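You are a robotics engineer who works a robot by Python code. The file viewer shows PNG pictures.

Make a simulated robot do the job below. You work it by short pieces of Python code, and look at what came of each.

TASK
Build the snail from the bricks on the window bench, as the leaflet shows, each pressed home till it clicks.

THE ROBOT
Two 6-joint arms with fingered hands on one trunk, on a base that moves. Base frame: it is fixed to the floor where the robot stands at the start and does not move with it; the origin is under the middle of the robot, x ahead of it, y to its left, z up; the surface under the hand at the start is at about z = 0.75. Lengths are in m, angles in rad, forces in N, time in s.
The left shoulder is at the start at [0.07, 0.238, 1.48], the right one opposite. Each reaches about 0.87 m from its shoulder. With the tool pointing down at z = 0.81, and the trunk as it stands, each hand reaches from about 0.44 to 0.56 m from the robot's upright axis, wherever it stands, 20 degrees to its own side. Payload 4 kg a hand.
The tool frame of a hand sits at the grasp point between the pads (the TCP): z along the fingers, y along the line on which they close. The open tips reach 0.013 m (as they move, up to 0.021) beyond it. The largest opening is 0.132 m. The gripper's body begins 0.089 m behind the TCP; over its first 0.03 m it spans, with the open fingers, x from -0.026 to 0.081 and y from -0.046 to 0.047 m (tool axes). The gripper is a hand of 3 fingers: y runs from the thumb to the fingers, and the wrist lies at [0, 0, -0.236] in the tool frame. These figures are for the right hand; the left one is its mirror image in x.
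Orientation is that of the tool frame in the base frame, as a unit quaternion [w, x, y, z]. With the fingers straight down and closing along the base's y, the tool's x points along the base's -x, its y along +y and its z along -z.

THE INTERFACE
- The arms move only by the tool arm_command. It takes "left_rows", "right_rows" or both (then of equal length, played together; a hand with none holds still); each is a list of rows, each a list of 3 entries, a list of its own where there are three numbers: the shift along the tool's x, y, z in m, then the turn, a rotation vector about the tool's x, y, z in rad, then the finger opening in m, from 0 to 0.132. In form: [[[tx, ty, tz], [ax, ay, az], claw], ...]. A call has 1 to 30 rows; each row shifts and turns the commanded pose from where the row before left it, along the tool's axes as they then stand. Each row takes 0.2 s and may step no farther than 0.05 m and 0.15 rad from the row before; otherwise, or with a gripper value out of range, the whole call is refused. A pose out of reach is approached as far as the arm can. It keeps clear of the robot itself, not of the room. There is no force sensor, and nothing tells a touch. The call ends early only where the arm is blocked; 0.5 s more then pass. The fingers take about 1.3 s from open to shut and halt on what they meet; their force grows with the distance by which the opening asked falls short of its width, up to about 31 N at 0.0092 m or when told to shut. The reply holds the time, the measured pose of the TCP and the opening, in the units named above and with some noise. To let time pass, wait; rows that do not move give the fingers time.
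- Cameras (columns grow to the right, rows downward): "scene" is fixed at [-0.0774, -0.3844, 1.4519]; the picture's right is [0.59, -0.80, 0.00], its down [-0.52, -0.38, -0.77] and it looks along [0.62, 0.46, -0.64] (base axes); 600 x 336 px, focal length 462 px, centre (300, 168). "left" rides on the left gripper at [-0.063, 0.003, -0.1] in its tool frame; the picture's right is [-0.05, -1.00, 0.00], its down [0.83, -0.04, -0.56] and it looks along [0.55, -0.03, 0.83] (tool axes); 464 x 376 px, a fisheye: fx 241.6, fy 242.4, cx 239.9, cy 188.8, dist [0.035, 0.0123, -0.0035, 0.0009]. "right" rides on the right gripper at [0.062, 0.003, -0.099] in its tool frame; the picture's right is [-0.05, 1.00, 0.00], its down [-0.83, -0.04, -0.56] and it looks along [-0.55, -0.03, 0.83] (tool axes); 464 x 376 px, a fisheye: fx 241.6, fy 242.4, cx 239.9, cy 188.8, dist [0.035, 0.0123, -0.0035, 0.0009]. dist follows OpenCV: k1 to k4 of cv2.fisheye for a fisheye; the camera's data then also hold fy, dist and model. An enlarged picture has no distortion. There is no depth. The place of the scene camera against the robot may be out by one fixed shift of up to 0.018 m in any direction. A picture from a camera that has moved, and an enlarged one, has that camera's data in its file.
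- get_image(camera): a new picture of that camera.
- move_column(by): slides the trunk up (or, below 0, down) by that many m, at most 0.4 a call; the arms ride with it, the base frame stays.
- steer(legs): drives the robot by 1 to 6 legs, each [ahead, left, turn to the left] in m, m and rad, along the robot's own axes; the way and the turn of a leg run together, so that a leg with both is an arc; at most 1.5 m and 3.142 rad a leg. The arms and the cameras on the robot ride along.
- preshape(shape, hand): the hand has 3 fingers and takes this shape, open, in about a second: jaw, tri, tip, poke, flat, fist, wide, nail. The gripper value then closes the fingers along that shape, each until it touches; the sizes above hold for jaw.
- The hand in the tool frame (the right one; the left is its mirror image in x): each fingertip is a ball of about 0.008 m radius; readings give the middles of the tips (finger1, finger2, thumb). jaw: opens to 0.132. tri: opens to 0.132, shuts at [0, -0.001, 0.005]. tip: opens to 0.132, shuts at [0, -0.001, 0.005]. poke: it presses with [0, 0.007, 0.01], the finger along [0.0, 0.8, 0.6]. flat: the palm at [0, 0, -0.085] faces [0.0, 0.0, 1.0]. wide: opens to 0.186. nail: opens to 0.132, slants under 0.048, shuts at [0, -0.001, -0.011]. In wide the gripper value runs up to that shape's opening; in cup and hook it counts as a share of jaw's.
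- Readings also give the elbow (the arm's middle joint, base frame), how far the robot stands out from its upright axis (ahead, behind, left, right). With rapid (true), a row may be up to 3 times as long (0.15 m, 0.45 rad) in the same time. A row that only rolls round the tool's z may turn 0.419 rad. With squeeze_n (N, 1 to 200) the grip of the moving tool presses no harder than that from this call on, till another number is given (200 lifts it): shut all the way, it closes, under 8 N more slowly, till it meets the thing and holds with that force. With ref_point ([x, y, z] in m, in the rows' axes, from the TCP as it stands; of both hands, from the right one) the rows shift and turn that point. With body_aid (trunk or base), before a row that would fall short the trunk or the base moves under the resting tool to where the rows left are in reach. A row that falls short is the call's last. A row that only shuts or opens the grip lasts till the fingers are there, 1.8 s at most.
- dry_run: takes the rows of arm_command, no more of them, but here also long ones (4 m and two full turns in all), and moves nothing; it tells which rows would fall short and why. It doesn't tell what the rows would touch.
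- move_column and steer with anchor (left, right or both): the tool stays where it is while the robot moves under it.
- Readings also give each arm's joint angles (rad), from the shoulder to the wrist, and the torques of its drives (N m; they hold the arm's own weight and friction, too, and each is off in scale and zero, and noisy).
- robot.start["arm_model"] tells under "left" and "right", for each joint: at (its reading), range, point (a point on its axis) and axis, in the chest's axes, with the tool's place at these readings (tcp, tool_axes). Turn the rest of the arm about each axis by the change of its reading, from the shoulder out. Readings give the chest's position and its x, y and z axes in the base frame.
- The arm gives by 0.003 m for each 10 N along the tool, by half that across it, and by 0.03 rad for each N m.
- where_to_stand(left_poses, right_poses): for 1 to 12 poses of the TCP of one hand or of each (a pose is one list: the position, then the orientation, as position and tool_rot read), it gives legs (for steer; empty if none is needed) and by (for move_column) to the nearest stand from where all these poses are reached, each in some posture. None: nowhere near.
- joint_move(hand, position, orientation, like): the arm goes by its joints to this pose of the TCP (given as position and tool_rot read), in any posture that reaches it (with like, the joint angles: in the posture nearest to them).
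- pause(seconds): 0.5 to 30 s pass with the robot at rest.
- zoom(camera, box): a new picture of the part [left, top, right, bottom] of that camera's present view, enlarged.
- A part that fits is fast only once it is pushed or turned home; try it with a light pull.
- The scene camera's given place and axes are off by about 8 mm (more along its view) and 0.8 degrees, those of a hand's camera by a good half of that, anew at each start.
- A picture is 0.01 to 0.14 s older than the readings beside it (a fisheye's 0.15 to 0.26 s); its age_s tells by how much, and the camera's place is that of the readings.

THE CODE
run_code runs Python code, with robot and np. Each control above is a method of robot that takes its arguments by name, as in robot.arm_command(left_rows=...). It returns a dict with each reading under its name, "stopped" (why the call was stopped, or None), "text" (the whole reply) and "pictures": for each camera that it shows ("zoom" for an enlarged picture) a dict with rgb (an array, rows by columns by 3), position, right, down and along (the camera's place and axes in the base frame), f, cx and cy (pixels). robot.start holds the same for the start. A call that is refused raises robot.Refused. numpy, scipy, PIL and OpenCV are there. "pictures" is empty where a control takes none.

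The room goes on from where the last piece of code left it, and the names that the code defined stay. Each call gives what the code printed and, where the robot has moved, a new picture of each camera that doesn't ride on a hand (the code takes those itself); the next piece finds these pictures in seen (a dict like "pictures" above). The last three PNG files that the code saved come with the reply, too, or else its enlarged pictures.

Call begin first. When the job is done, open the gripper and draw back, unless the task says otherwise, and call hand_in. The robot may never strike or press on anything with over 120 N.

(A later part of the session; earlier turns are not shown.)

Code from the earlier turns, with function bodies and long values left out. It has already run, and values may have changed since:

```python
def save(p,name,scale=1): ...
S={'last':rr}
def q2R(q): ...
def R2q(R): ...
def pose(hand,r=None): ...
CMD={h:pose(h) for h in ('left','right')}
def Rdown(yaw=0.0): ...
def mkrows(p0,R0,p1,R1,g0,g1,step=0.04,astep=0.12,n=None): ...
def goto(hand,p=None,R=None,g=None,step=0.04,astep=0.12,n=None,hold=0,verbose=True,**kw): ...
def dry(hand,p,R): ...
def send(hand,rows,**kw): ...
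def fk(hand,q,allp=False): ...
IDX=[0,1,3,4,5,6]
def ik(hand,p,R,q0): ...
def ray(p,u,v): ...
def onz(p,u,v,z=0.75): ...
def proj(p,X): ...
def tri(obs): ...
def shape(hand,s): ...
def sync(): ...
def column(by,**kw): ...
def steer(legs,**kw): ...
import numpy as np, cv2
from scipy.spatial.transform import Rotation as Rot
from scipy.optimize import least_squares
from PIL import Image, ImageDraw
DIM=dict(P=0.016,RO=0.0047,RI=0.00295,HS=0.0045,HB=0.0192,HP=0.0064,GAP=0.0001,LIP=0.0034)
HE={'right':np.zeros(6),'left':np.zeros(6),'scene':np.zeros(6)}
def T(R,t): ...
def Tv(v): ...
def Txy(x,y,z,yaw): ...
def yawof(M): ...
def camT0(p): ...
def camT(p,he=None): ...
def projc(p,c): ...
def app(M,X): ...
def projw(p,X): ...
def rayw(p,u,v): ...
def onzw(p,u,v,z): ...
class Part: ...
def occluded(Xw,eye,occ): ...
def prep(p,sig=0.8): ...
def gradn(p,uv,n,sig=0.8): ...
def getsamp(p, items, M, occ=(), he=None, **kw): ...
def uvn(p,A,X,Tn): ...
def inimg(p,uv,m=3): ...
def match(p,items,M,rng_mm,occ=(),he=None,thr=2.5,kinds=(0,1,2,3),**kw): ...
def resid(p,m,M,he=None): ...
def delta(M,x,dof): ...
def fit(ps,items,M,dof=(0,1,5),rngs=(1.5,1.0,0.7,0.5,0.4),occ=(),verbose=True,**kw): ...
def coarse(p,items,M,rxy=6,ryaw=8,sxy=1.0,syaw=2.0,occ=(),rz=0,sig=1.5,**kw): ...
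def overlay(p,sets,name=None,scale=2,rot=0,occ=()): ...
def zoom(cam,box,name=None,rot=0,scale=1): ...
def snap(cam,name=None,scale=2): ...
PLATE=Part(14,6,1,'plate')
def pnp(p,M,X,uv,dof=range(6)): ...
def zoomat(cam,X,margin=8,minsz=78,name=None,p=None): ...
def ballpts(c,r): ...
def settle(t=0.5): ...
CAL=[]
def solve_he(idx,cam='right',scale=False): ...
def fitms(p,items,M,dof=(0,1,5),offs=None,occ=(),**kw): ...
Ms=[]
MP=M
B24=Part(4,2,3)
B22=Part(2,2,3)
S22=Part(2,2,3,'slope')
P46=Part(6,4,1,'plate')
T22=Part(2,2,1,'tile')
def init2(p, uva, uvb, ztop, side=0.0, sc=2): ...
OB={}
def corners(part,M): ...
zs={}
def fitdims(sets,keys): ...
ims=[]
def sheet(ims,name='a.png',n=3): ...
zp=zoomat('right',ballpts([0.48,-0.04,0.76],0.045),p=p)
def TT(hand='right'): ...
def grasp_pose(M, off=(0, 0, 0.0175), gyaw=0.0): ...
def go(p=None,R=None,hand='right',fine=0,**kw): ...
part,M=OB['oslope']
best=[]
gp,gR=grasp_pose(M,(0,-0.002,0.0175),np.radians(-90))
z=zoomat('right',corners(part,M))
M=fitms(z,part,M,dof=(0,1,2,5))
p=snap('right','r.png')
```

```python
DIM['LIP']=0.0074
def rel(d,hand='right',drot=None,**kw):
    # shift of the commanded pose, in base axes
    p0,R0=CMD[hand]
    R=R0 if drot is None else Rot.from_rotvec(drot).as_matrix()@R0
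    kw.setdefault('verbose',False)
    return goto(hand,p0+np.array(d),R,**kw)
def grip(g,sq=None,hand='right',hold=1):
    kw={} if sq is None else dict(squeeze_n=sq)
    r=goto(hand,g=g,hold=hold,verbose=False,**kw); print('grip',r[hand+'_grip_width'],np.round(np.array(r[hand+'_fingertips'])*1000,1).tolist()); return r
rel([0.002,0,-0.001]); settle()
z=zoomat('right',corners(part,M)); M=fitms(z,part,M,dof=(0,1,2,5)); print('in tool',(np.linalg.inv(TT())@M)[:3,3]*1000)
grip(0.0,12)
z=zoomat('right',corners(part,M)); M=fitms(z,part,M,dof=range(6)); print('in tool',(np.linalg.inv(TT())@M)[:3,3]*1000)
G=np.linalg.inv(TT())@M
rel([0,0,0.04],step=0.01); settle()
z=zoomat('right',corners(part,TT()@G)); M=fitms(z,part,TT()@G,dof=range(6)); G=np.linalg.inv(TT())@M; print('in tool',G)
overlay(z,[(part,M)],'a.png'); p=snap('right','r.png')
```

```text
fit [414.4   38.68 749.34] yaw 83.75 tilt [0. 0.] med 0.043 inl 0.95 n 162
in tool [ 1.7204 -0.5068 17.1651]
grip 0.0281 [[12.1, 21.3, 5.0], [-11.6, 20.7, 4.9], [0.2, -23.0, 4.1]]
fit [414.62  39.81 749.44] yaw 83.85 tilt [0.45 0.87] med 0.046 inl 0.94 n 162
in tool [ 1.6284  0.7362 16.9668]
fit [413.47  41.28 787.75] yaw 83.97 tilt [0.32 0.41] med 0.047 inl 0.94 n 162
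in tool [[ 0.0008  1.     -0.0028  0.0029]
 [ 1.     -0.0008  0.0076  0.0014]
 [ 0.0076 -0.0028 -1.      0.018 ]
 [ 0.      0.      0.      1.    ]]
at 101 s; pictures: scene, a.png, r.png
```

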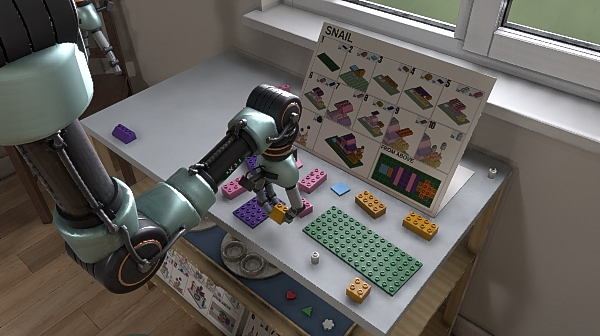

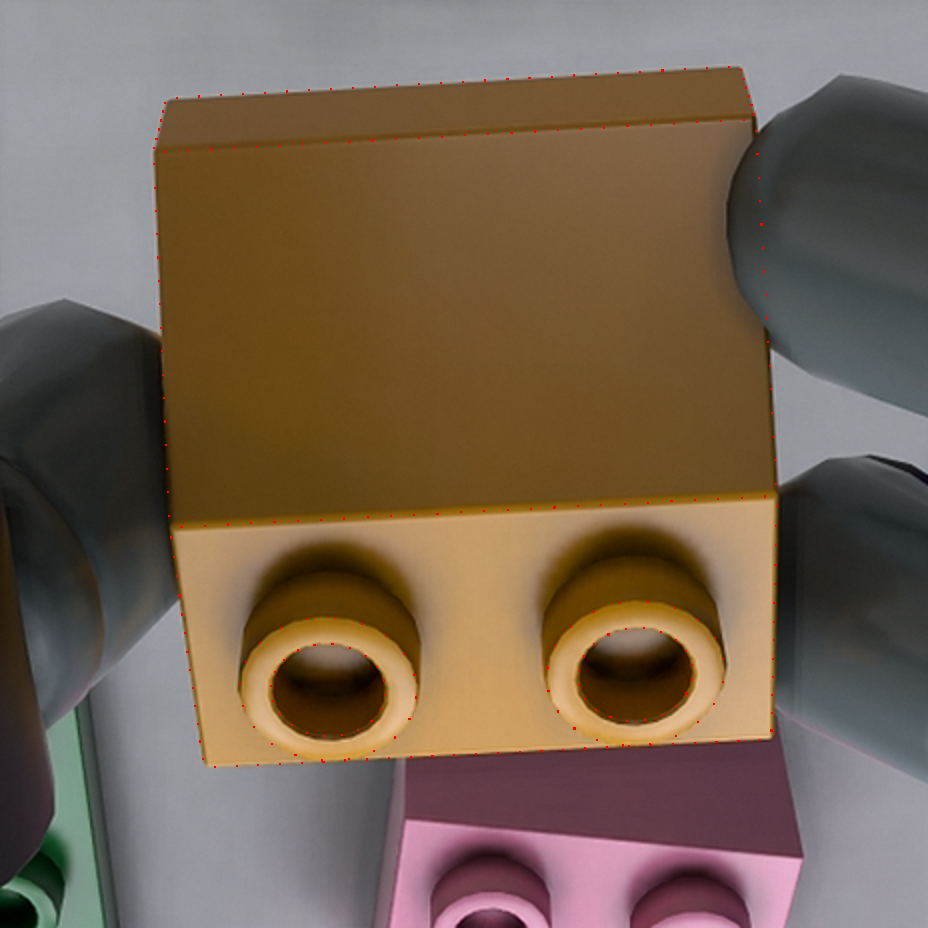

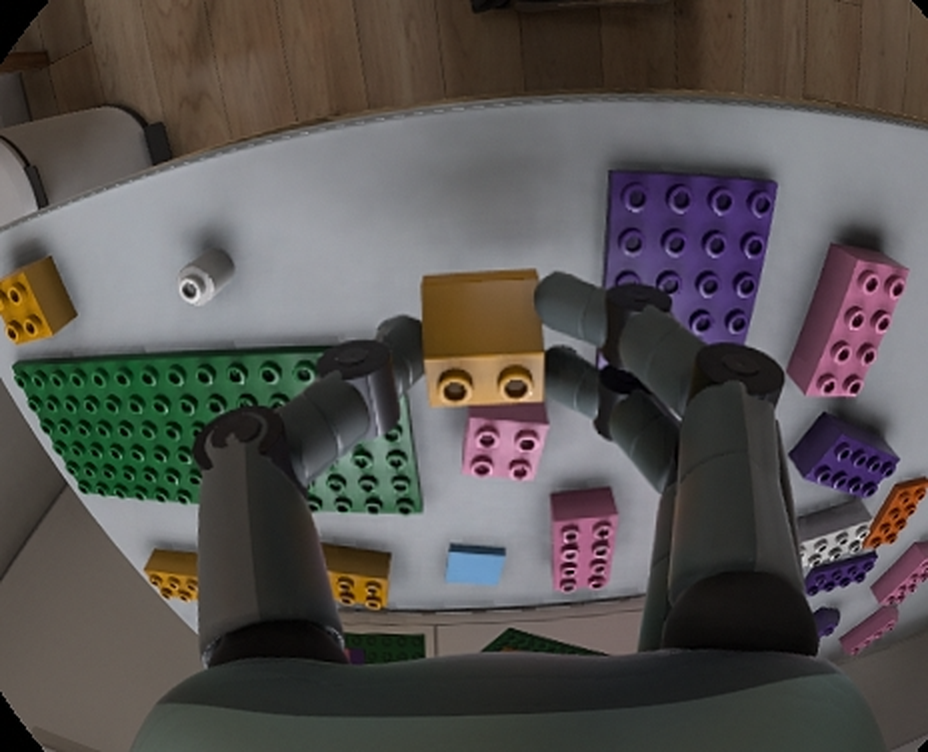

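```python
def slot(i,j,z,yawdeg=0): return Txy((i-6.5)*0.016,(j-2.5)*0.016,z,np.radians(yawdeg))
HP,HB=0.0064,0.0192
BUILT=[(PLATE,np.eye(4))]
def fmask(z,hand='right'):
    h,w=z['rgb'].shape[:2]; m=np.zeros((h,w),np.uint8); Tt=TT(hand); A=np.linalg.inv(camT(z))@Tt
    for tip in S['last'][hand+'_fingertips']:
        tip=np.array(tip); s=np.sign(tip[1]); ya=abs(tip[1])
        k=np.array([tip[0],s*(0.038+0.58*ya),-0.034]); b=np.array([tip[0],s*0.036,-0.085])
        for P0,P1,r0,r1 in ((tip,k,0.009,0.0115),(k,b,0.0115,0.012)):
            for t in np.linspace(0,1,14):
                c=app(A,P0+t*(P1-P0))[0]; rad=r0+t*(r1-r0); d=c/np.linalg.norm(c); e1=np.cross(d,[0,1,0]); e1/=np.linalg.norm(e1); e2=np.cross(d,e1)
                an=np.linspace(0,6.28,16); Q=c+rad*(np.cos(an)[:,None]*e1+np.sin(an)[:,None]*e2)
                if Q[:,2].min()>0.01: cv2.fillConvexPoly(m,np.clip(projc(z,Q),-5000,5000).round().astype(np.int32),1)
    z['mask']=m>0; return z
def ovl(z,sets,name=None,scale=2):
    im=Image.fromarray(z['rgb']).resize((z['rgb'].shape[1]*scale,z['rgb'].shape[0]*scale),Image.BICUBIC); dr=ImageDraw.Draw(im)
    cols=[(255,0,0),(0,255,255),(255,255,0),(255,0,255)]
    norm=[([(it,np.eye(4))] if isinstance(it,Part) else it,M) for it,M in sets]
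    for k,(items,M) in enumerate(norm):
        occ=[(q,M2@L) for k2,(it2,M2) in enumerate(norm) if k2!=k for q,L in it2]
        X,Tn,K=getsamp(z,items,M,occ,nc=20,ds=0.0012); c=app(np.linalg.inv(camT(z))@M,X); c=c[c[:,2]>0.01]
        uv=projc(z,c); uv=uv[inimg(z,uv)]
        for u,v in (uv+.5)*scale-.5: dr.rectangle([u-.5,v-.5,u+.5,v+.5],fill=cols[k%4])
    if name: im.save(name)
    return im
def measure(part,L,hand='right',name='a.png',rad=0.05,ms=False,pdof=(0,1,2,5),bdof=range(6),verbose=False):
    # returns the error of the held part against its slot, in the plate's axes
    global MP,G
    Mb=TT(hand)@G; p=snap(hand)
    z1=fmask(zoomat(hand,corners(part,Mb),p=p),hand)
    Mb=(fitms if ms else fit)(z1,part,Mb,dof=bdof,verbose=verbose) if not ms else fitms(z1,part,Mb,dof=bdof); q1=fit.q
    z2=fmask(zoomat(hand,np.r_[ballpts((MP@L)[:3,3],rad),corners(part,Mb)],p=p),hand)
    occ=[(part,Mb)]
    M=fitms(z2,BUILT,MP,dof=pdof,occ=occ) if ms else fit(z2,BUILT,MP,dof=pdof,occ=occ,rngs=(1.2,0.8,0.5,0.4),verbose=verbose); q2=fit.q
    MP=M; G=np.linalg.inv(TT(hand))@Mb
    E=np.linalg.inv(MP)@Mb; e=E[:3,3]-L[:3,3]; rv=Rot.from_matrix(E[:3,:3]@L[:3,:3].T).as_rotvec()
    print('err mm',np.round(e*1000,2),'rot deg',np.round(np.degrees(rv),2),'| inl part %.2f/%d base %.2f/%d'%(q1['inl'],q1['n'],q2['inl'],q2['n']),'| plate',np.round(MP[:3,3]*1000,1),round(np.degrees(yawof(MP)),2),'| G',np.round(G[:3,3]*1000,1))
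    if name: ovl(z2,[(BUILT,MP),(part,Mb)],name)
    S['z1'],S['z2'],S['Mb']=z1,z2,Mb
    return e,rv
def correct(L,h,hand='right',gain=1.0,rot=True,step=0.006):
    # move so that the held part stands h above its slot
    Mb=S['Mb']; W=MP@L; W=W.copy(); W[2,3]+=h
    D=W@np.linalg.inv(Mb) if rot else T(np.eye(3),W[:3,3]-Mb[:3,3])
    Tm=TT(hand); Tn=D@Tm
    d=(Tn[:3,3]-Tm[:3,3]); d[:2]*=gain
    rel(d,hand,drot=Rot.from_matrix(D[:3,:3]).as_rotvec(),step=step); settle()
L=slot(3.5,2.5,HP,90)
W=MP@L@np.linalg.inv(G)
r=go(W[:3,3]+[0,0,0.04],W[:3,:3])
r=go(W[:3,3]+[0,0,0.015],W[:3,:3],step=0.01); settle()
e,rv=measure(part,L,ms=True)
```

```text
right at [ 0.4747 -0.0688  0.8105] err mm [-0.6 -0.9 -1.7] rot err [ 0.006 -0.004  0.004] grip 0.028 t 103.7
right at [ 0.4772 -0.068   0.7883] err mm [ 1.9 -0.1  1.1] rot err [-0.005  0.002 -0.003] grip 0.028 t 104.6
fit [478.84 -66.45 773.68] yaw -8.26 tilt [0.6  2.49] med 0.046 inl 0.66 n 129
fit [ 471.13 -113.24  749.15] yaw -97.92 tilt [-0.02  0.01] med 0.036 inl 0.95 n 943
err mm [ 0.59  1.21 18.14] rot deg [-0.27 -2.54 -0.34] | inl part 0.66/129 base 0.95/943 | plate [ 471.1 -113.2  749.1] -97.92 | G [ 1.9  1.1 15. ]
at 105 s; pictures: scene, a.png
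```

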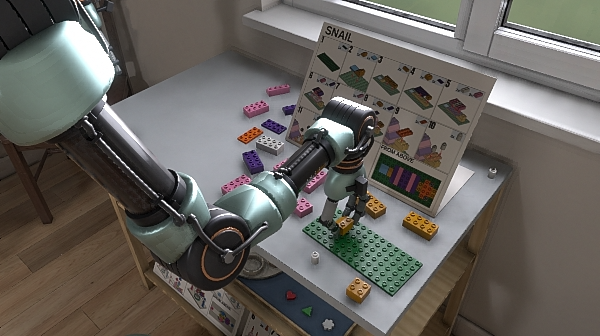

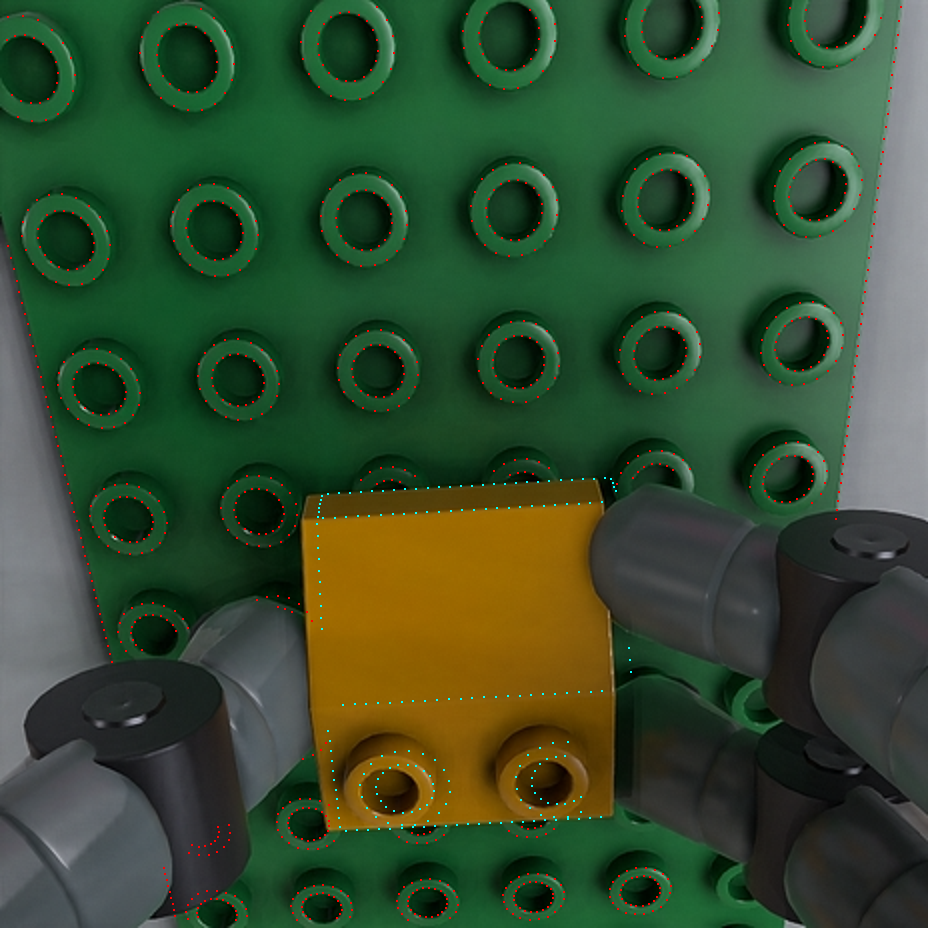

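```python
ovl(S['z1'],[(part,S['Mb'])],'a.png')
M2=coarse(S['z2'],part,S['Mb'],rxy=4,ryaw=2,sxy=0.5,syaw=1,rz=3)
M2=fit(S['z2'],part,M2,dof=range(6),rngs=(0.8,0.5,0.4)); print((np.linalg.inv(TT())@M2)[:3,3])
M3=fit(S['z1'],part,M2,dof=range(6),rngs=(0.8,0.5,0.4)); print((np.linalg.inv(TT())@M3)[:3,3])
ovl(S['z1'],[(part,M3)],'b.png')
print(S['last']['right_fingertips'])
```

```text
fit [477.27 -65.92 773.63] yaw -8.25 tilt [0.09 0.69] med 0.052 inl 0.93 n 138
[ 0.0022 -0.0006  0.015 ]
fit [477.23 -66.02 773.54] yaw -8.32 tilt [0.13 0.42] med 0.043 inl 0.85 n 138
[ 0.0021 -0.0006  0.0151]
[[0.0121, 0.0213, 0.005], [-0.0116, 0.0207, 0.0049], [0.0002, -0.023, 0.0041]]
at 105 s; pictures: a.png, b.png
```

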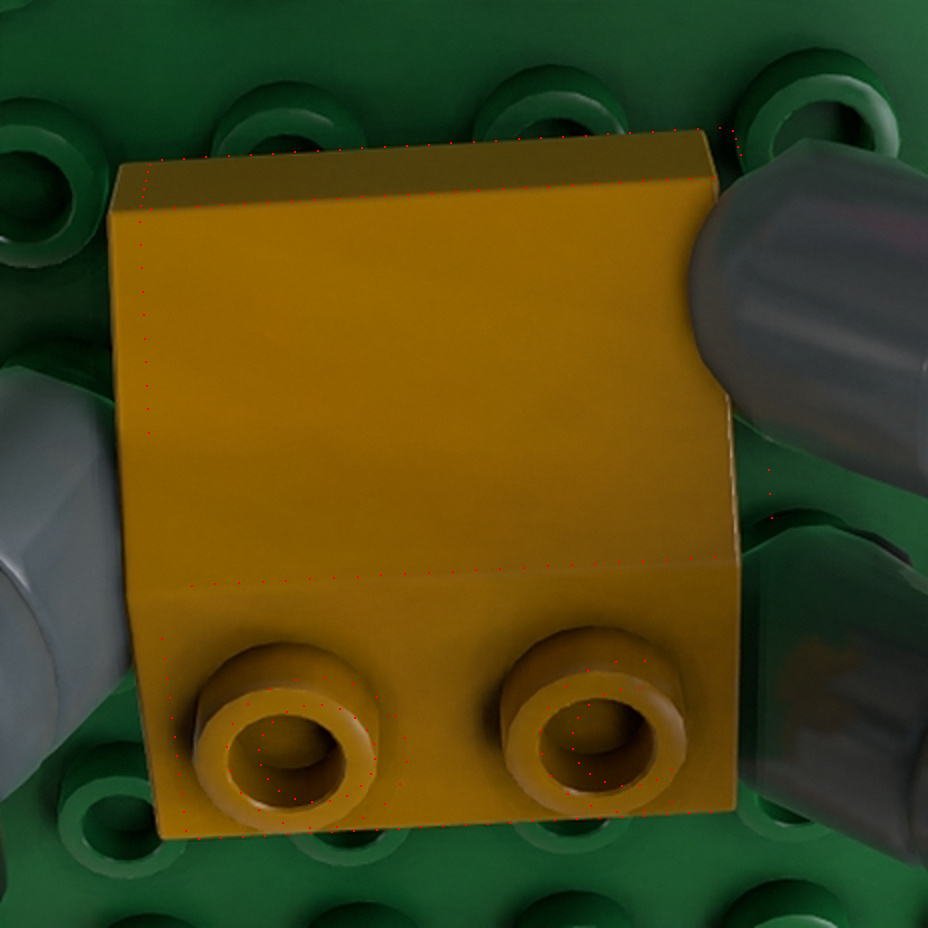

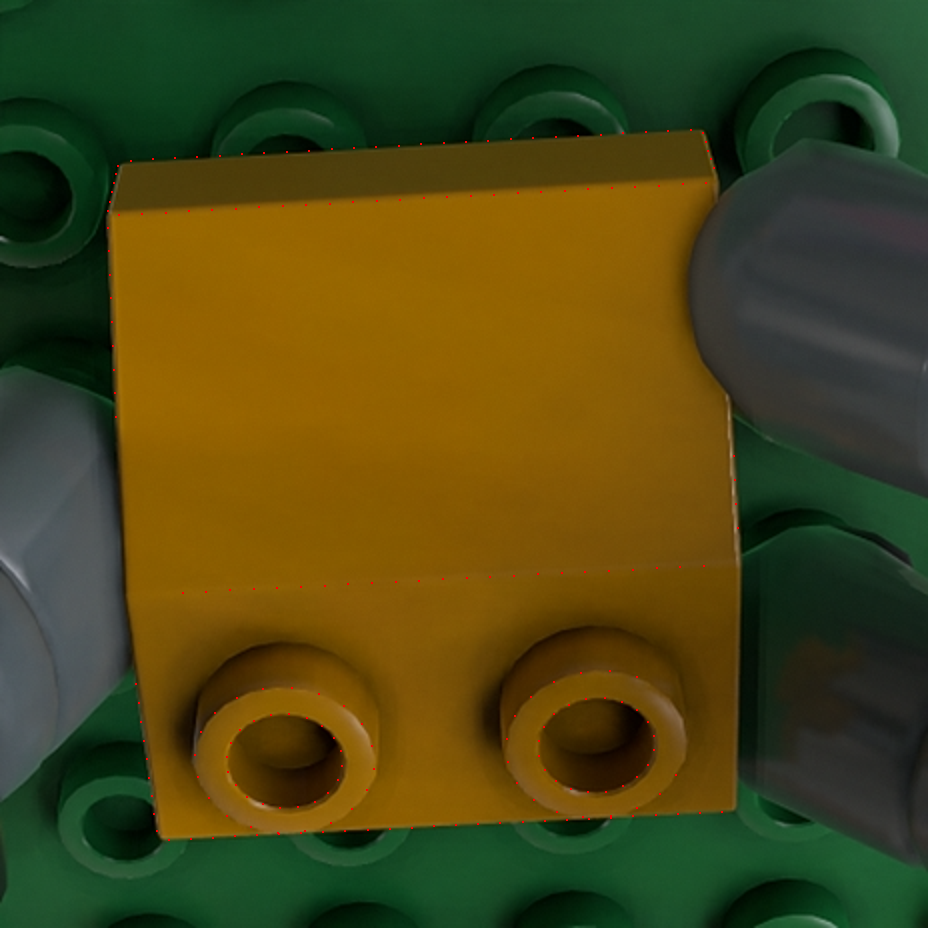

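```python
for zc,pc,(tp,tR) in CAL:
    A=np.linalg.inv(T(tR,tp))@camT0(zc); print(np.round(A[:3,3]*1000,2),np.round(Rot.from_matrix(A[:3,:3]).as_rotvec(),4))
A=np.linalg.inv(TT())@camT0(S['z1']); print('now',np.round(A[:3,3]*1000,2),np.round(Rot.from_matrix(A[:3,:3]).as_rotvec(),4))
print((np.linalg.inv(camT(z))@M)[:3,3],(np.linalg.inv(camT(S['z1']))@M3)[:3,3])
print([(q['f'],q['cx'],q['cy']) for q in (z,S['z1'],S['z2'])])
p2=snap('right')
Image.fromarray(np.hstack([p['rgb'][110:230,170:310],p2['rgb'][110:230,170:310]])).resize((280*4,120*4),Image.BICUBIC).save('a.png')
```

```text
[ 62.7   3.9 -98.7] [-0.4526 -0.4757  1.5719]
[ 63.3    3.51 -96.91] [-0.4536 -0.4754  1.5728]
[ 61.66   4.9  -97.84] [-0.4547 -0.474   1.569 ]
[ 61.51   3.43 -98.12] [-0.4515 -0.4761  1.5704]
[ 60.79   4.48 -97.85] [-0.452  -0.4765  1.5715]
[ 60.43   4.68 -97.26] [-0.452  -0.477   1.5705]
[ 62.51   3.6  -97.83] [-0.4529 -0.4744  1.5724]
[ 61.6    3.36 -97.89] [-0.4539 -0.4767  1.5714]
[ 63.1    3.26 -97.29] [-0.4542 -0.4775  1.5706]
[ 62.36   2.97 -97.94] [-0.4515 -0.4768  1.572 ]
[ 60.11   0.78 -98.64] [-0.4546 -0.473   1.571 ]
[ 62.21   1.6  -98.75] [-0.4505 -0.4755  1.5717]
[ 62.93   4.28 -98.  ] [-0.4506 -0.4771  1.5708]
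[ 63.83   3.27 -98.68] [-0.4516 -0.4761  1.5713]
[ 62.08   2.67 -96.88] [-0.45   -0.4751  1.5664]
[ 63.87   4.05 -97.85] [-0.4516 -0.4737  1.5727]
[ 61.89   2.59 -98.38] [-0.4488 -0.4772  1.5733]
[ 61.31   4.81 -98.51] [-0.4517 -0.4769  1.5727]
now [ 61.99   3.26 -98.87] [-0.4526 -0.4772  1.5712]
[ 0.0009 -0.0163  0.1406] [ 0.0008 -0.0163  0.1405]
[(1209.6, 225.8, 308.9), (1226.2, 204.6, 344.4), (608.5, 225.3, 378.0)]
at 105 s; pictures: a.png
```

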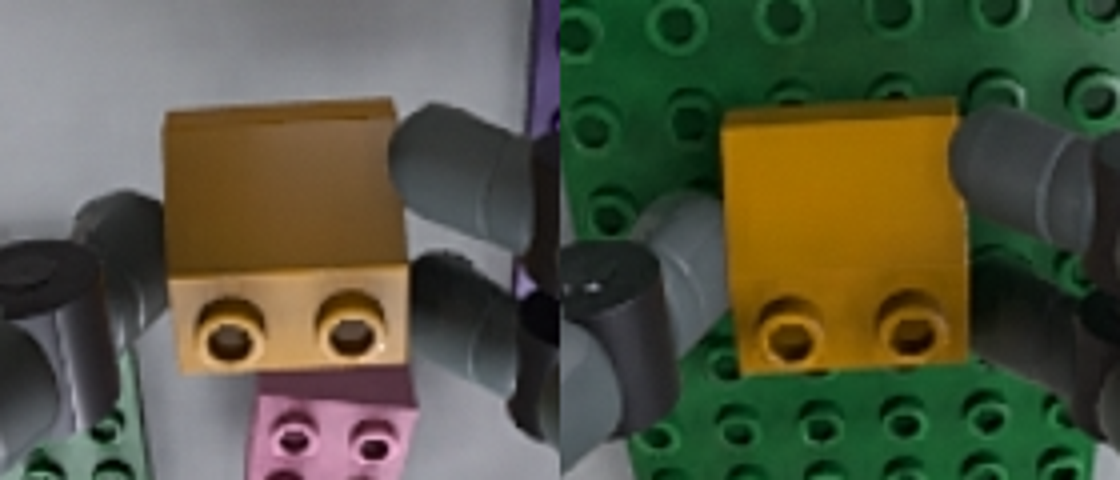

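```python
he_old=HE['right'].copy()
Bs=[np.linalg.inv(camT(CAL[i][0]))@fit(CAL[i][0],PLATE,(lambda m:m)(Ms[i]),dof=range(6),verbose=False) for i in range(len(CAL))]
As=[np.linalg.inv(T(tR,tp))@camT0(zc) for zc,pc,(tp,tR) in CAL]
A0=T(Rot.from_matrix([a[:3,:3] for a in As]).mean().as_matrix(),np.mean([a[:3,3] for a in As],0))
def solve2(Cs):
    pts=np.array([[a,b,0.011] for a in(-.04,.04) for b in (-.04,.04)])
    def f(x):
        H=Tv(x[:6]); M=Tv(x[6:12])@MP
        return np.concatenate([(app(C@H,app(B,pts))-app(M,pts)).ravel() for C,B in zip(Cs,Bs)])*1000
    s=least_squares(f,np.zeros(12),x_scale=1e-3)
    print('he',s.x[:6],'rms',np.sqrt(np.mean(s.fun**2)),(Tv(s.x[6:12])@MP)[:3,3]); print(s.fun.reshape(len(Cs),4,3).mean(1).round(2).T); return s.x
x1=solve2([camT0(c[0]) for c in CAL])
x2=solve2([T(c[2][1],c[2][0])@A0 for c in CAL])
x3=solve2([T(camT0(c[0])[:3,:3],(T(c[2][1],c[2][0])@A0)[:3,3]) for c in CAL])
x4=solve2([T(camT0(c[0])[:3,:3],((T(c[2][1],c[2][0])@A0)[:3,3]+camT0(c[0])[:3,3])/2) for c in CAL])
print(A0)
```

```text
he [-0.0018  0.0022 -0.0124 -0.004   0.0009  0.005 ] rms 0.5879209523235703 [ 0.4706 -0.1129  0.7483]
[[-1.01 -0.58  0.15  0.08  0.74  0.55 -0.44 -0.09  0.29  0.45 -1.48  0.42  0.13  0.79 -1.03  1.22 -0.26  0.08]
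 [-0.15 -0.61  0.1   0.23 -0.2  -0.12 -0.5  -0.32  0.44 -0.71 -0.06  0.89 -0.02  0.87 -0.86  1.27 -0.43  0.19]
 [ 0.15 -0.39 -0.13 -0.2   0.51 -0.54  0.52  0.37  0.37  0.32 -1.25  0.42  0.07 -0.56 -0.56  0.64 -0.21  0.47]]
he [-0.0017  0.0025 -0.0116 -0.0033 -0.0021  0.0091] rms 0.5724836943394402 [ 0.4705 -0.1141  0.7477]
[[ 0.12  1.15  0.05  0.21 -0.12 -0.57 -0.15 -0.33  0.16  0.19 -0.02 -0.02 -0.52  0.08 -0.72 -0.25  0.81 -0.07]
 [ 0.21  0.08 -1.07  1.3  -0.09 -0.26 -0.51  1.06  0.58 -0.31 -0.68  0.43 -0.1  -0.31 -0.34  0.26 -0.18 -0.04]
 [-0.58  0.65 -0.01 -0.33  0.32  0.48  0.71  0.34  0.89  0.33 -1.93 -0.32  0.06 -1.07  0.66  0.21 -0.32 -0.09]]
he [-0.0016  0.0025 -0.0116 -0.0031 -0.0024  0.0096] rms 0.564268381750832 [ 0.4705 -0.114   0.7477]
[[ 0.11  1.19  0.14  0.15 -0.13 -0.48 -0.08 -0.28  0.19  0.05 -0.01  0.25 -0.72 -0.01 -0.73 -0.08  0.36  0.07]
 [ 0.26  0.2  -0.57  1.17 -0.2  -0.41 -0.31  0.82  0.12 -0.21 -1.26  0.53 -0.06 -0.29 -0.2   0.54  0.09 -0.22]
 [-0.58  0.67 -0.01 -0.34  0.33  0.54  0.66  0.44  1.04  0.34 -1.94 -0.36  0.1  -1.07  0.59  0.14 -0.47 -0.1 ]]
he [-0.0017  0.0023 -0.012  -0.0036 -0.0007  0.0073] rms 0.45367920716400717 [ 0.4706 -0.1135  0.748 ]
[[-0.45  0.3   0.15  0.11  0.31  0.03 -0.26 -0.18  0.24  0.25 -0.74  0.33 -0.3   0.39 -0.88  0.57  0.05  0.08]
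 [ 0.06 -0.2  -0.23  0.7  -0.2  -0.27 -0.41  0.25  0.28 -0.46 -0.66  0.71 -0.04  0.29 -0.53  0.91 -0.17 -0.01]
 [-0.22  0.14 -0.07 -0.27  0.42 -0.    0.59  0.4   0.71  0.33 -1.59  0.03  0.08 -0.82  0.02  0.39 -0.34  0.19]]
[[-0.0519 -0.8307 -0.5543  0.0621]
 [ 0.9987 -0.0433 -0.0286  0.0035]
 [-0.0002 -0.555   0.8319 -0.098 ]
 [ 0.      0.      0.      1.    ]]
at 105 s; pictures: none, as the robot has not moved
```

```python
HE['right']=x4[:6]; MOUNT={'right':A0}; ZT=0.748
def _fix(p,cam):
    p=dict(p); p['cam']=cam
    if cam in MOUNT:
        C=TT(cam)@MOUNT[cam]; p['pos0']=p['position']; p['position']=C[:3,3]; p['right'],p['down'],p['along']=C[:3,0],C[:3,1],C[:3,2]
    return p
def zoom(cam,box,name=None,rot=0,scale=1):
    z=_fix(robot.zoom(camera=cam,box=[int(round(b)) for b in box])['pictures']['zoom'],cam)
    if name:
        im=Image.fromarray(z['rgb'])
        if rot: im=im.rotate(rot,expand=True)
        if scale!=1: im=im.resize((int(im.width*scale),int(im.height*scale)),Image.LANCZOS)
        im.save(name)
    return z
def snap(cam,name=None,scale=2):
    p=_fix(robot.get_image(camera=cam)['pictures'][cam],cam)
    if name: save(p,name,scale)
    return p
def rfit(z,items,M,dof=(0,1,2,5),occ=(),good=0.8,verbose=False,r=3):
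    M1=fit(z,items,M,dof=dof,occ=occ,rngs=(1.0,0.7,0.5,0.4),verbose=False); q=dict(fit.q)
    if q['inl']<good:
        z0=z if isinstance(z,dict) else z[0]
        for mk in (lambda: fit(z,items,coarse(z0,items,M,rxy=r,ryaw=2,sxy=r/6,syaw=1,rz=r/2,occ=occ),dof=dof,occ=occ,rngs=(0.8,0.5,0.4),verbose=False), lambda: fitms(z,items,M,dof=dof,occ=occ,verbose=False) if False else fitms2(z,items,M,dof,occ)):
            M2=mk()
            if fit.q['inl']>q['inl']: M1,q=M2,dict(fit.q)
            if q['inl']>=good: break
    fit.q=q
    if verbose: print('fit',np.round(M1[:3,3]*1000,2),'yaw %.2f'%np.degrees(yawof(M1)),'tilt',np.round(np.degrees(M1[:2,2]),2),'med %.3f inl %.2f n %d'%(q['med'],q['inl'],q['n']))
    return M1
def fitms2(z,items,M,dof,occ):
    best=None
    for a,b,c in [(1.5,0,0),(-1.5,0,0),(0,1.5,0),(0,-1.5,0),(0,0,2),(0,0,-2),(1.5,1.5,0),(-1.5,1.5,0),(1.5,-1.5,0),(-1.5,-1.5,0)]:
        M1=M.copy(); M1[:3,3]+=np.array([a,b,c])/1000
        M1=fit(z,items,M1,dof=dof,occ=occ,verbose=False,rngs=(1.2,0.8,0.5,0.4))
        if best is None or fit.q['inl']>best[0]['inl']: best=(dict(fit.q),M1)
        if best[0]['inl']>0.88: break
    fit.q=best[0]; return best[1]
def measure(part,L,hand='right',name='a.png',rad=0.05,pdof=(0,1,2,5),bdof=range(6),good=0.8):
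    global MP,G
    Mb=TT(hand)@G; p=snap(hand)
    z1=fmask(zoomat(hand,corners(part,Mb),p=p),hand)
    z2=fmask(zoomat(hand,np.r_[ballpts((MP@L)[:3,3],rad),corners(part,Mb)],p=p),hand)
    Mb=rfit([z1,z2],part,Mb,dof=bdof,good=good); q1=fit.q
    MP=rfit(z2,BUILT,MP,dof=pdof,occ=[(part,Mb)],good=good); q2=fit.q
    G=np.linalg.inv(TT(hand))@Mb
    E=np.linalg.inv(MP)@Mb; e=E[:3,3]-L[:3,3]; rv=Rot.from_matrix(E[:3,:3]@L[:3,:3].T).as_rotvec()
    print('err',np.round(e*1000,2),'rot',np.round(np.degrees(rv),2),'| inl %.2f/%d %.2f/%d'%(q1['inl'],q1['n'],q2['inl'],q2['n']),'| plate',np.round(MP[:3,3]*1000,1),round(np.degrees(yawof(MP)),2),'| G',np.round(G[:3,3]*1000,1))
    if name: ovl(z2,[(BUILT,MP),(part,Mb)],name)
    S['z1'],S['z2'],S['Mb'],S['q']=z1,z2,Mb,(q1,q2)
    return e,rv
G=np.linalg.inv(TT())@M3
MP=Txy(MP[0,3],MP[1,3],MP[2,3],yawof(MP))
e,rv=measure(part,L)
for h in (0.010,0.007,0.006):
    correct(L,h); e,rv=measure(part,L)
```

```text
err [ 0.35 -0.46 17.98] rot [ 0.08 -0.42 -0.35] | inl 0.87/276 0.96/959 | plate [ 471.1 -113.3  747.8] -98.04 | G [ 2.1 -0.5 16.5]
err [-0.03  0.08  8.87] rot [-0.38 -0.25  0.15] | inl 0.84/276 0.95/987 | plate [ 471.  -114.1  749. ] -97.96 | G [ 2.  -0.5 16.5]
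err [-0.74 -0.49  7.17] rot [0.09 0.07 0.16] | inl 0.87/276 0.95/1023 | plate [ 469.9 -114.3  747.8] -97.97 | G [ 2.1 -0.5 16.5]
err [0.19 0.54 6.46] rot [0.14 0.04 0.19] | inl 0.88/276 0.95/1011 | plate [ 469.2 -113.2  746.3] -97.96 | G [ 2.1 -0.5 16.5]
at 108 s; pictures: scene, a.png
```

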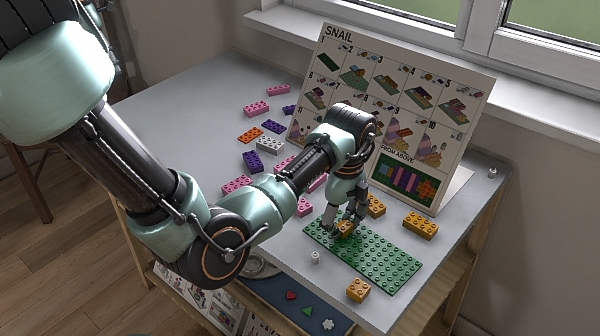

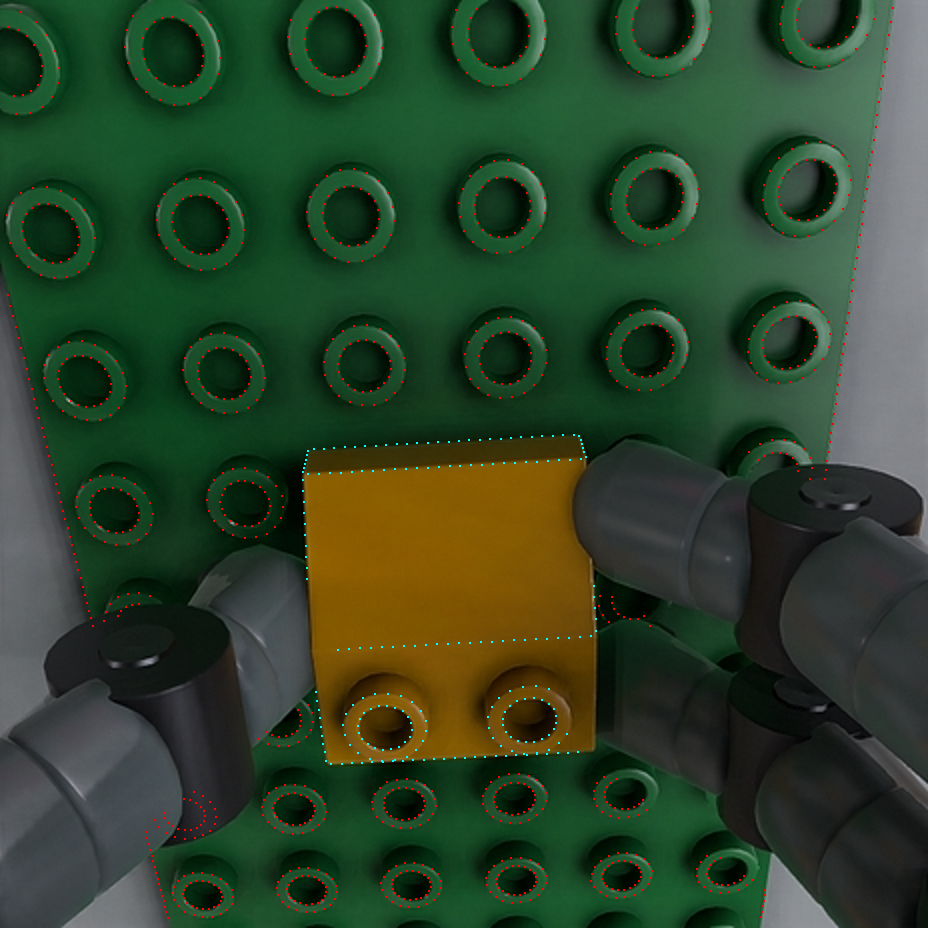

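```python
correct(L,4.5e-3,gain=0.7,rot=False); e,rv=measure(part,L)
for k in range(4):
    d=-0.6*MP[:3,:3]@np.r_[e[:2],0]; d[2]=-0.0015
    rel(d); r=settle(); e,rv=measure(part,L); print('   cmd z',round(CMD['right'][0][2]*1000,1),'meas',r['right_position'][2],r['right_joint torques'])
print(r['text'])
```

```text
err [ 0.53 -0.96  4.5 ] rot [0.1  0.12 0.14] | inl 0.88/276 0.95/1006 | plate [ 470.8 -112.5  748. ] -97.97 | G [ 2.1 -0.5 16.5]
err [ 0.24 -0.05  4.17] rot [-0.    0.15  0.2 ] | inl 0.87/276 0.96/1040 | plate [ 470.1 -113.2  746.7] -97.98 | G [ 2.1 -0.5 16.4]
   cmd z 772.6 meas 0.7737 [9.54, 2.14, -0.92, 6.29, 0.15, 0.41, 0.25]
err [-0.11 -0.03  4.26] rot [-0.24  0.61  0.04] | inl 0.87/276 0.93/1012 | plate [ 471.2 -113.4  748.4] -98.44 | G [ 2.3 -0.6 16.4]
   cmd z 771.1 meas 0.7754 [8.64, 3.15, -0.68, 5.85, 0.32, 0.9, 0.37]
err [-0.08 -0.01  4.14] rot [-0.35  0.76 -0.24] | inl 0.86/276 0.95/1023 | plate [ 471.6 -113.4  748.4] -98.07 | G [ 2.3 -0.6 16.4]
   cmd z 769.6 meas 0.7753 [8.73, 2.4, -1.02, 5.36, 0.1, 0.95, 0.27]
err [-0.08 -0.01  4.14] rot [-0.49  0.72 -0.31] | inl 0.85/276 0.96/1015 | plate [ 471.6 -113.4  748.4] -98.06 | G [ 2.3 -0.6 16.3]
   cmd z 768.1 meas 0.7752 [7.31, 1.62, -0.84, 4.7, 0.14, 1.2, 0.3]
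time: 112.9
left_position: [0.4771, 0.6777, 0.9115]
left_tool_rot: [0.001, -0.001, 1.0, 0.0]
left_grip_width: 0.1315
left_shape: jaw
left_fingertips: [[-0.0117, 0.0743, 0.0054], [0.0123, 0.0739, 0.0048], [-0.0002, -0.0744, 0.0042]]
left_joint angles: [0.264, 0.583, 0.0, 1.646, 0.597, -1.895, 1.618]
left_joint torques: [11.17, 6.73, 0.68, 4.93, -0.01, -0.06, 0.18]
left_elbow: [0.1685, 0.6738, 1.0707]
right_position: [0.4785, -0.0682, 0.7752]
right_tool_rot: [0.002, 0.754, 0.656, 0.004]
right_grip_width: 0.0282
right_shape: jaw
right_fingertips: [[0.0121, 0.0213, 0.005], [-0.0116, 0.0207, 0.0049], [0.0002, -0.023, 0.0041]]
right_joint angles: [0.192, 0.234, 0.0, 1.436, 0.234, -1.623, 0.108]
right_joint torques: [7.31, 1.62, -0.84, 4.7, 0.14, 1.2, 0.3]
right_elbow: [0.1597, -0.0499, 1.0203]
trunk travel left (down, up): [-0.767, 0.173]
robot x, y, heading: [-0.002, 0.2575, 0.002]
stands out: [0.564, 0.235, 0.502, 0.372]
chest position: [-0.0003, 0.2599, 1.3205]
chest axes: [[1.0, -0.0001, -0.0006], [0.0001, 1.0, -0.0012], [0.0006, 0.0012, 1.0]]
at 113 s; pictures: scene, a.png
```

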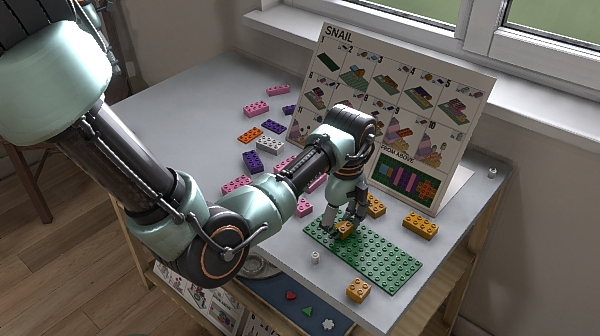

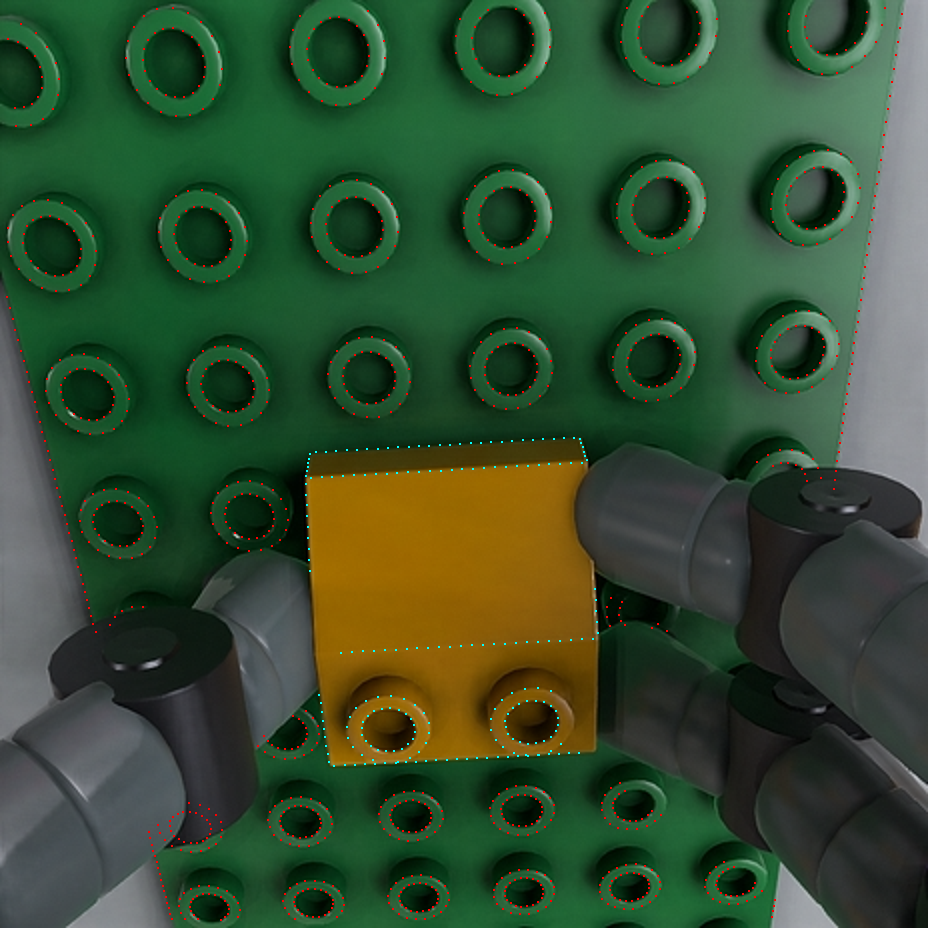

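```python
def jac(hand,q):
    p0,R0=fk(hand,q); J=[]
    for i in IDX:
        q2=np.array(q,float); q2[i]+=1e-5; p1,R1_=fk(hand,q2); J.append(np.r_[(p1-p0)/1e-5,Rot.from_matrix(R1_@R0.T).as_rotvec()/1e-5])
    return np.array(J).T
def torq(hand='right',n=1):
    t=[S['last'][hand+'_joint torques']]
    for i in range(n-1): t.append(settle()[hand+'_joint torques'])
    return np.mean(t,0)[IDX]
def force(t0,hand='right',n=1):
    J=jac(hand,S['last'][hand+'_joint angles']); dt=torq(hand,n)-t0
    w=np.array([1,1,1.5,4,4,4.])
    return np.linalg.lstsq(J[:3].T*w[:,None],-dt*w,rcond=None)[0]
t0=np.array([10.3,2.3,7.0,0.15,0.2,0.27])
grip(0.0,25)
for k in range(6):
    rel([0,0,-0.002]); r=settle(); e,rv=measure(part,L); print('   cmd z',round(CMD['right'][0][2]*1000,1),'meas',r['right_position'][2],r['right_joint torques'],'F',force(t0).round(1))
    if e[2]<0.0008 or S['bad']: break
```

```text
grip 0.0286 [[11.9, 19.7, 4.9], [-11.6, 20.7, 4.9], [-0.6, -22.1, 3.6]]
err [-0.08 -0.08  4.1 ] rot [-0.73  0.5  -0.31] | inl 0.86/266 0.95/1009 | plate [ 472.3 -113.2  749.2] -98.05 | G [ 2.2 -0.6 16. ]
   cmd z 766.1 meas 0.7757 [6.75, 1.31, -0.64, 3.25, 0.19, 1.58, 0.25] F [-6.   0.3 16.6]
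err [-0.1  -0.06  4.14] rot [-0.78  0.42 -0.24] | inl 0.86/256 0.95/1014 | plate [ 472.3 -113.2  749.2] -98.07 | G [ 2.2 -0.7 15.9]
   cmd z 764.1 meas 0.7757 [5.74, 1.32, -0.78, 3.32, 0.27, 1.78, 0.28] F [-6.7  0.1 18.1]
err [-0.1  -0.06  4.06] rot [-0.77  0.38 -0.23] | inl 0.86/256 0.95/1020 | plate [ 472.3 -113.2  749.3] -98.15 | G [ 2.2 -0.7 15.9]
   cmd z 762.1 meas 0.7756 [4.4, 0.46, -0.84, 1.86, 0.36, 1.89, 0.25] F [-7.2 -0.4 22.9]
err [-0.07 -0.09  4.02] rot [-0.88  0.41 -0.26] | inl 0.86/266 0.96/1017 | plate [ 472.3 -113.3  749.3] -98.16 | G [ 2.2 -0.7 15.9]
   cmd z 760.1 meas 0.7756 [3.56, 0.34, -0.63, 0.9, 0.39, 2.05, 0.27] F [-7.9 -0.3 26.3]
err [-0.06 -0.07  3.99] rot [-0.74  0.28 -0.16] | inl 0.85/264 0.95/1015 | plate [ 472.5 -113.3  749.3] -98.17 | G [ 2.2 -0.7 15.8]
   cmd z 758.1 meas 0.7755 [2.09, 0.33, -0.93, -0.33, 0.41, 2.09, 0.29] F [-8.1 -0.2 30.2]
err [-0.1  -0.06  4.07] rot [-0.82  0.28 -0.2 ] | inl 0.86/256 0.95/1028 | plate [ 471.9 -114.4  748.1] -98.18 | G [ 2.2 -0.9 15.6]
   cmd z 756.1 meas 0.7742 [0.86, -0.62, -0.3, -1.43, 0.37, 2.29, 0.29] F [-9.2 -0.3 34.6]
at 119 s; pictures: scene, a.png
```

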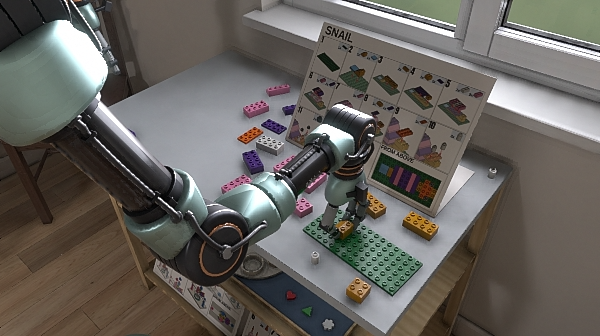

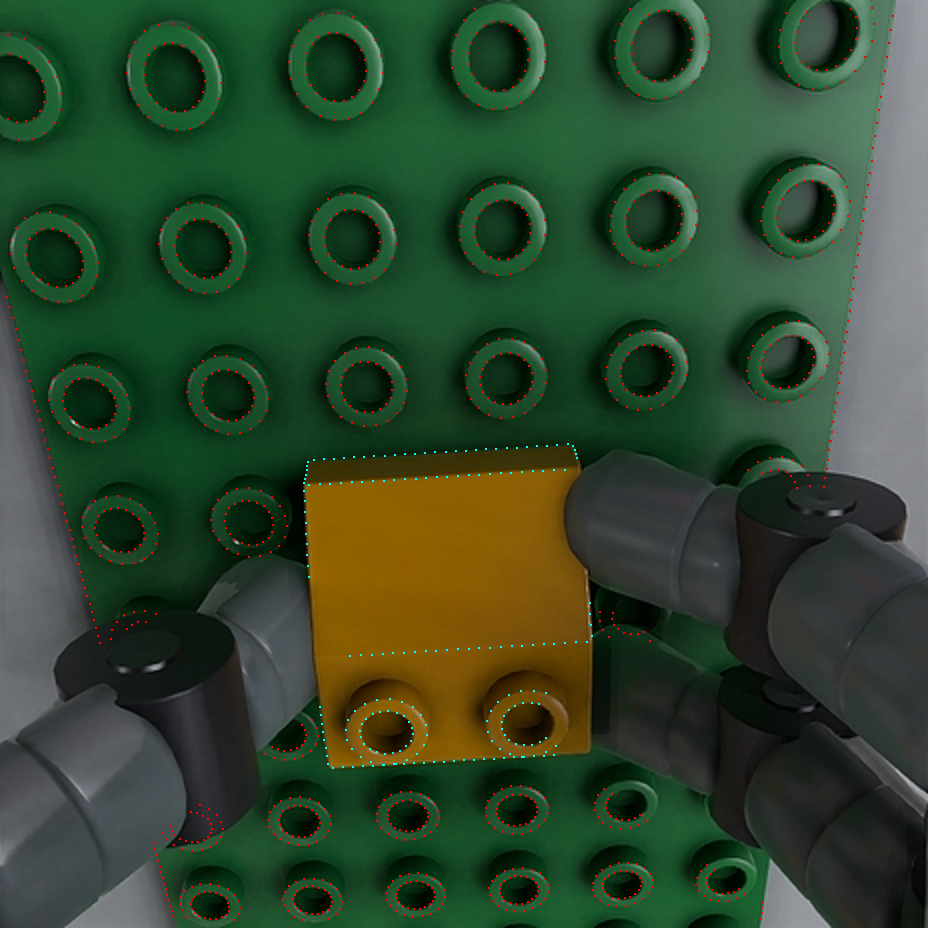

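```python
rel([-0.002,0,0]); r=settle(); e,rv=measure(part,L); print('   cmd',CMD['right'][0],'meas',r['right_position'],'F',force(t0,n=3).round(1))
rel([-0.002,0,0]); r=settle(); e,rv=measure(part,L); print('   cmd',CMD['right'][0],'meas',r['right_position'],'F',force(t0,n=3).round(1))
zs_=zoomat('scene',corners(part,S['Mb']),minsz=70,name='b.png')
```

```text
err [-0.12 -0.22  4.08] rot [-0.83  0.24 -0.28] | inl 0.86/251 0.95/997 | plate [ 471.3 -113.2  748.1] -98.22 | G [ 2.2 -0.5 15.4]
   cmd [ 0.4743 -0.0682  0.7561] meas [0.478, -0.0678, 0.774] F [-5.7  0.1 33.3]
err [-0.17 -0.21  4.19] rot [-0.71  0.19 -0.25] | inl 0.90/262 0.94/1022 | plate [ 471.4 -113.2  748. ] -98.15 | G [ 2.3 -0.2 15.3]
   cmd [ 0.4723 -0.0682  0.7561] meas [0.4777, -0.0678, 0.7739] F [-3.4 -0.2 32.8]
at 123 s; pictures: scene, a.png, b.png
```

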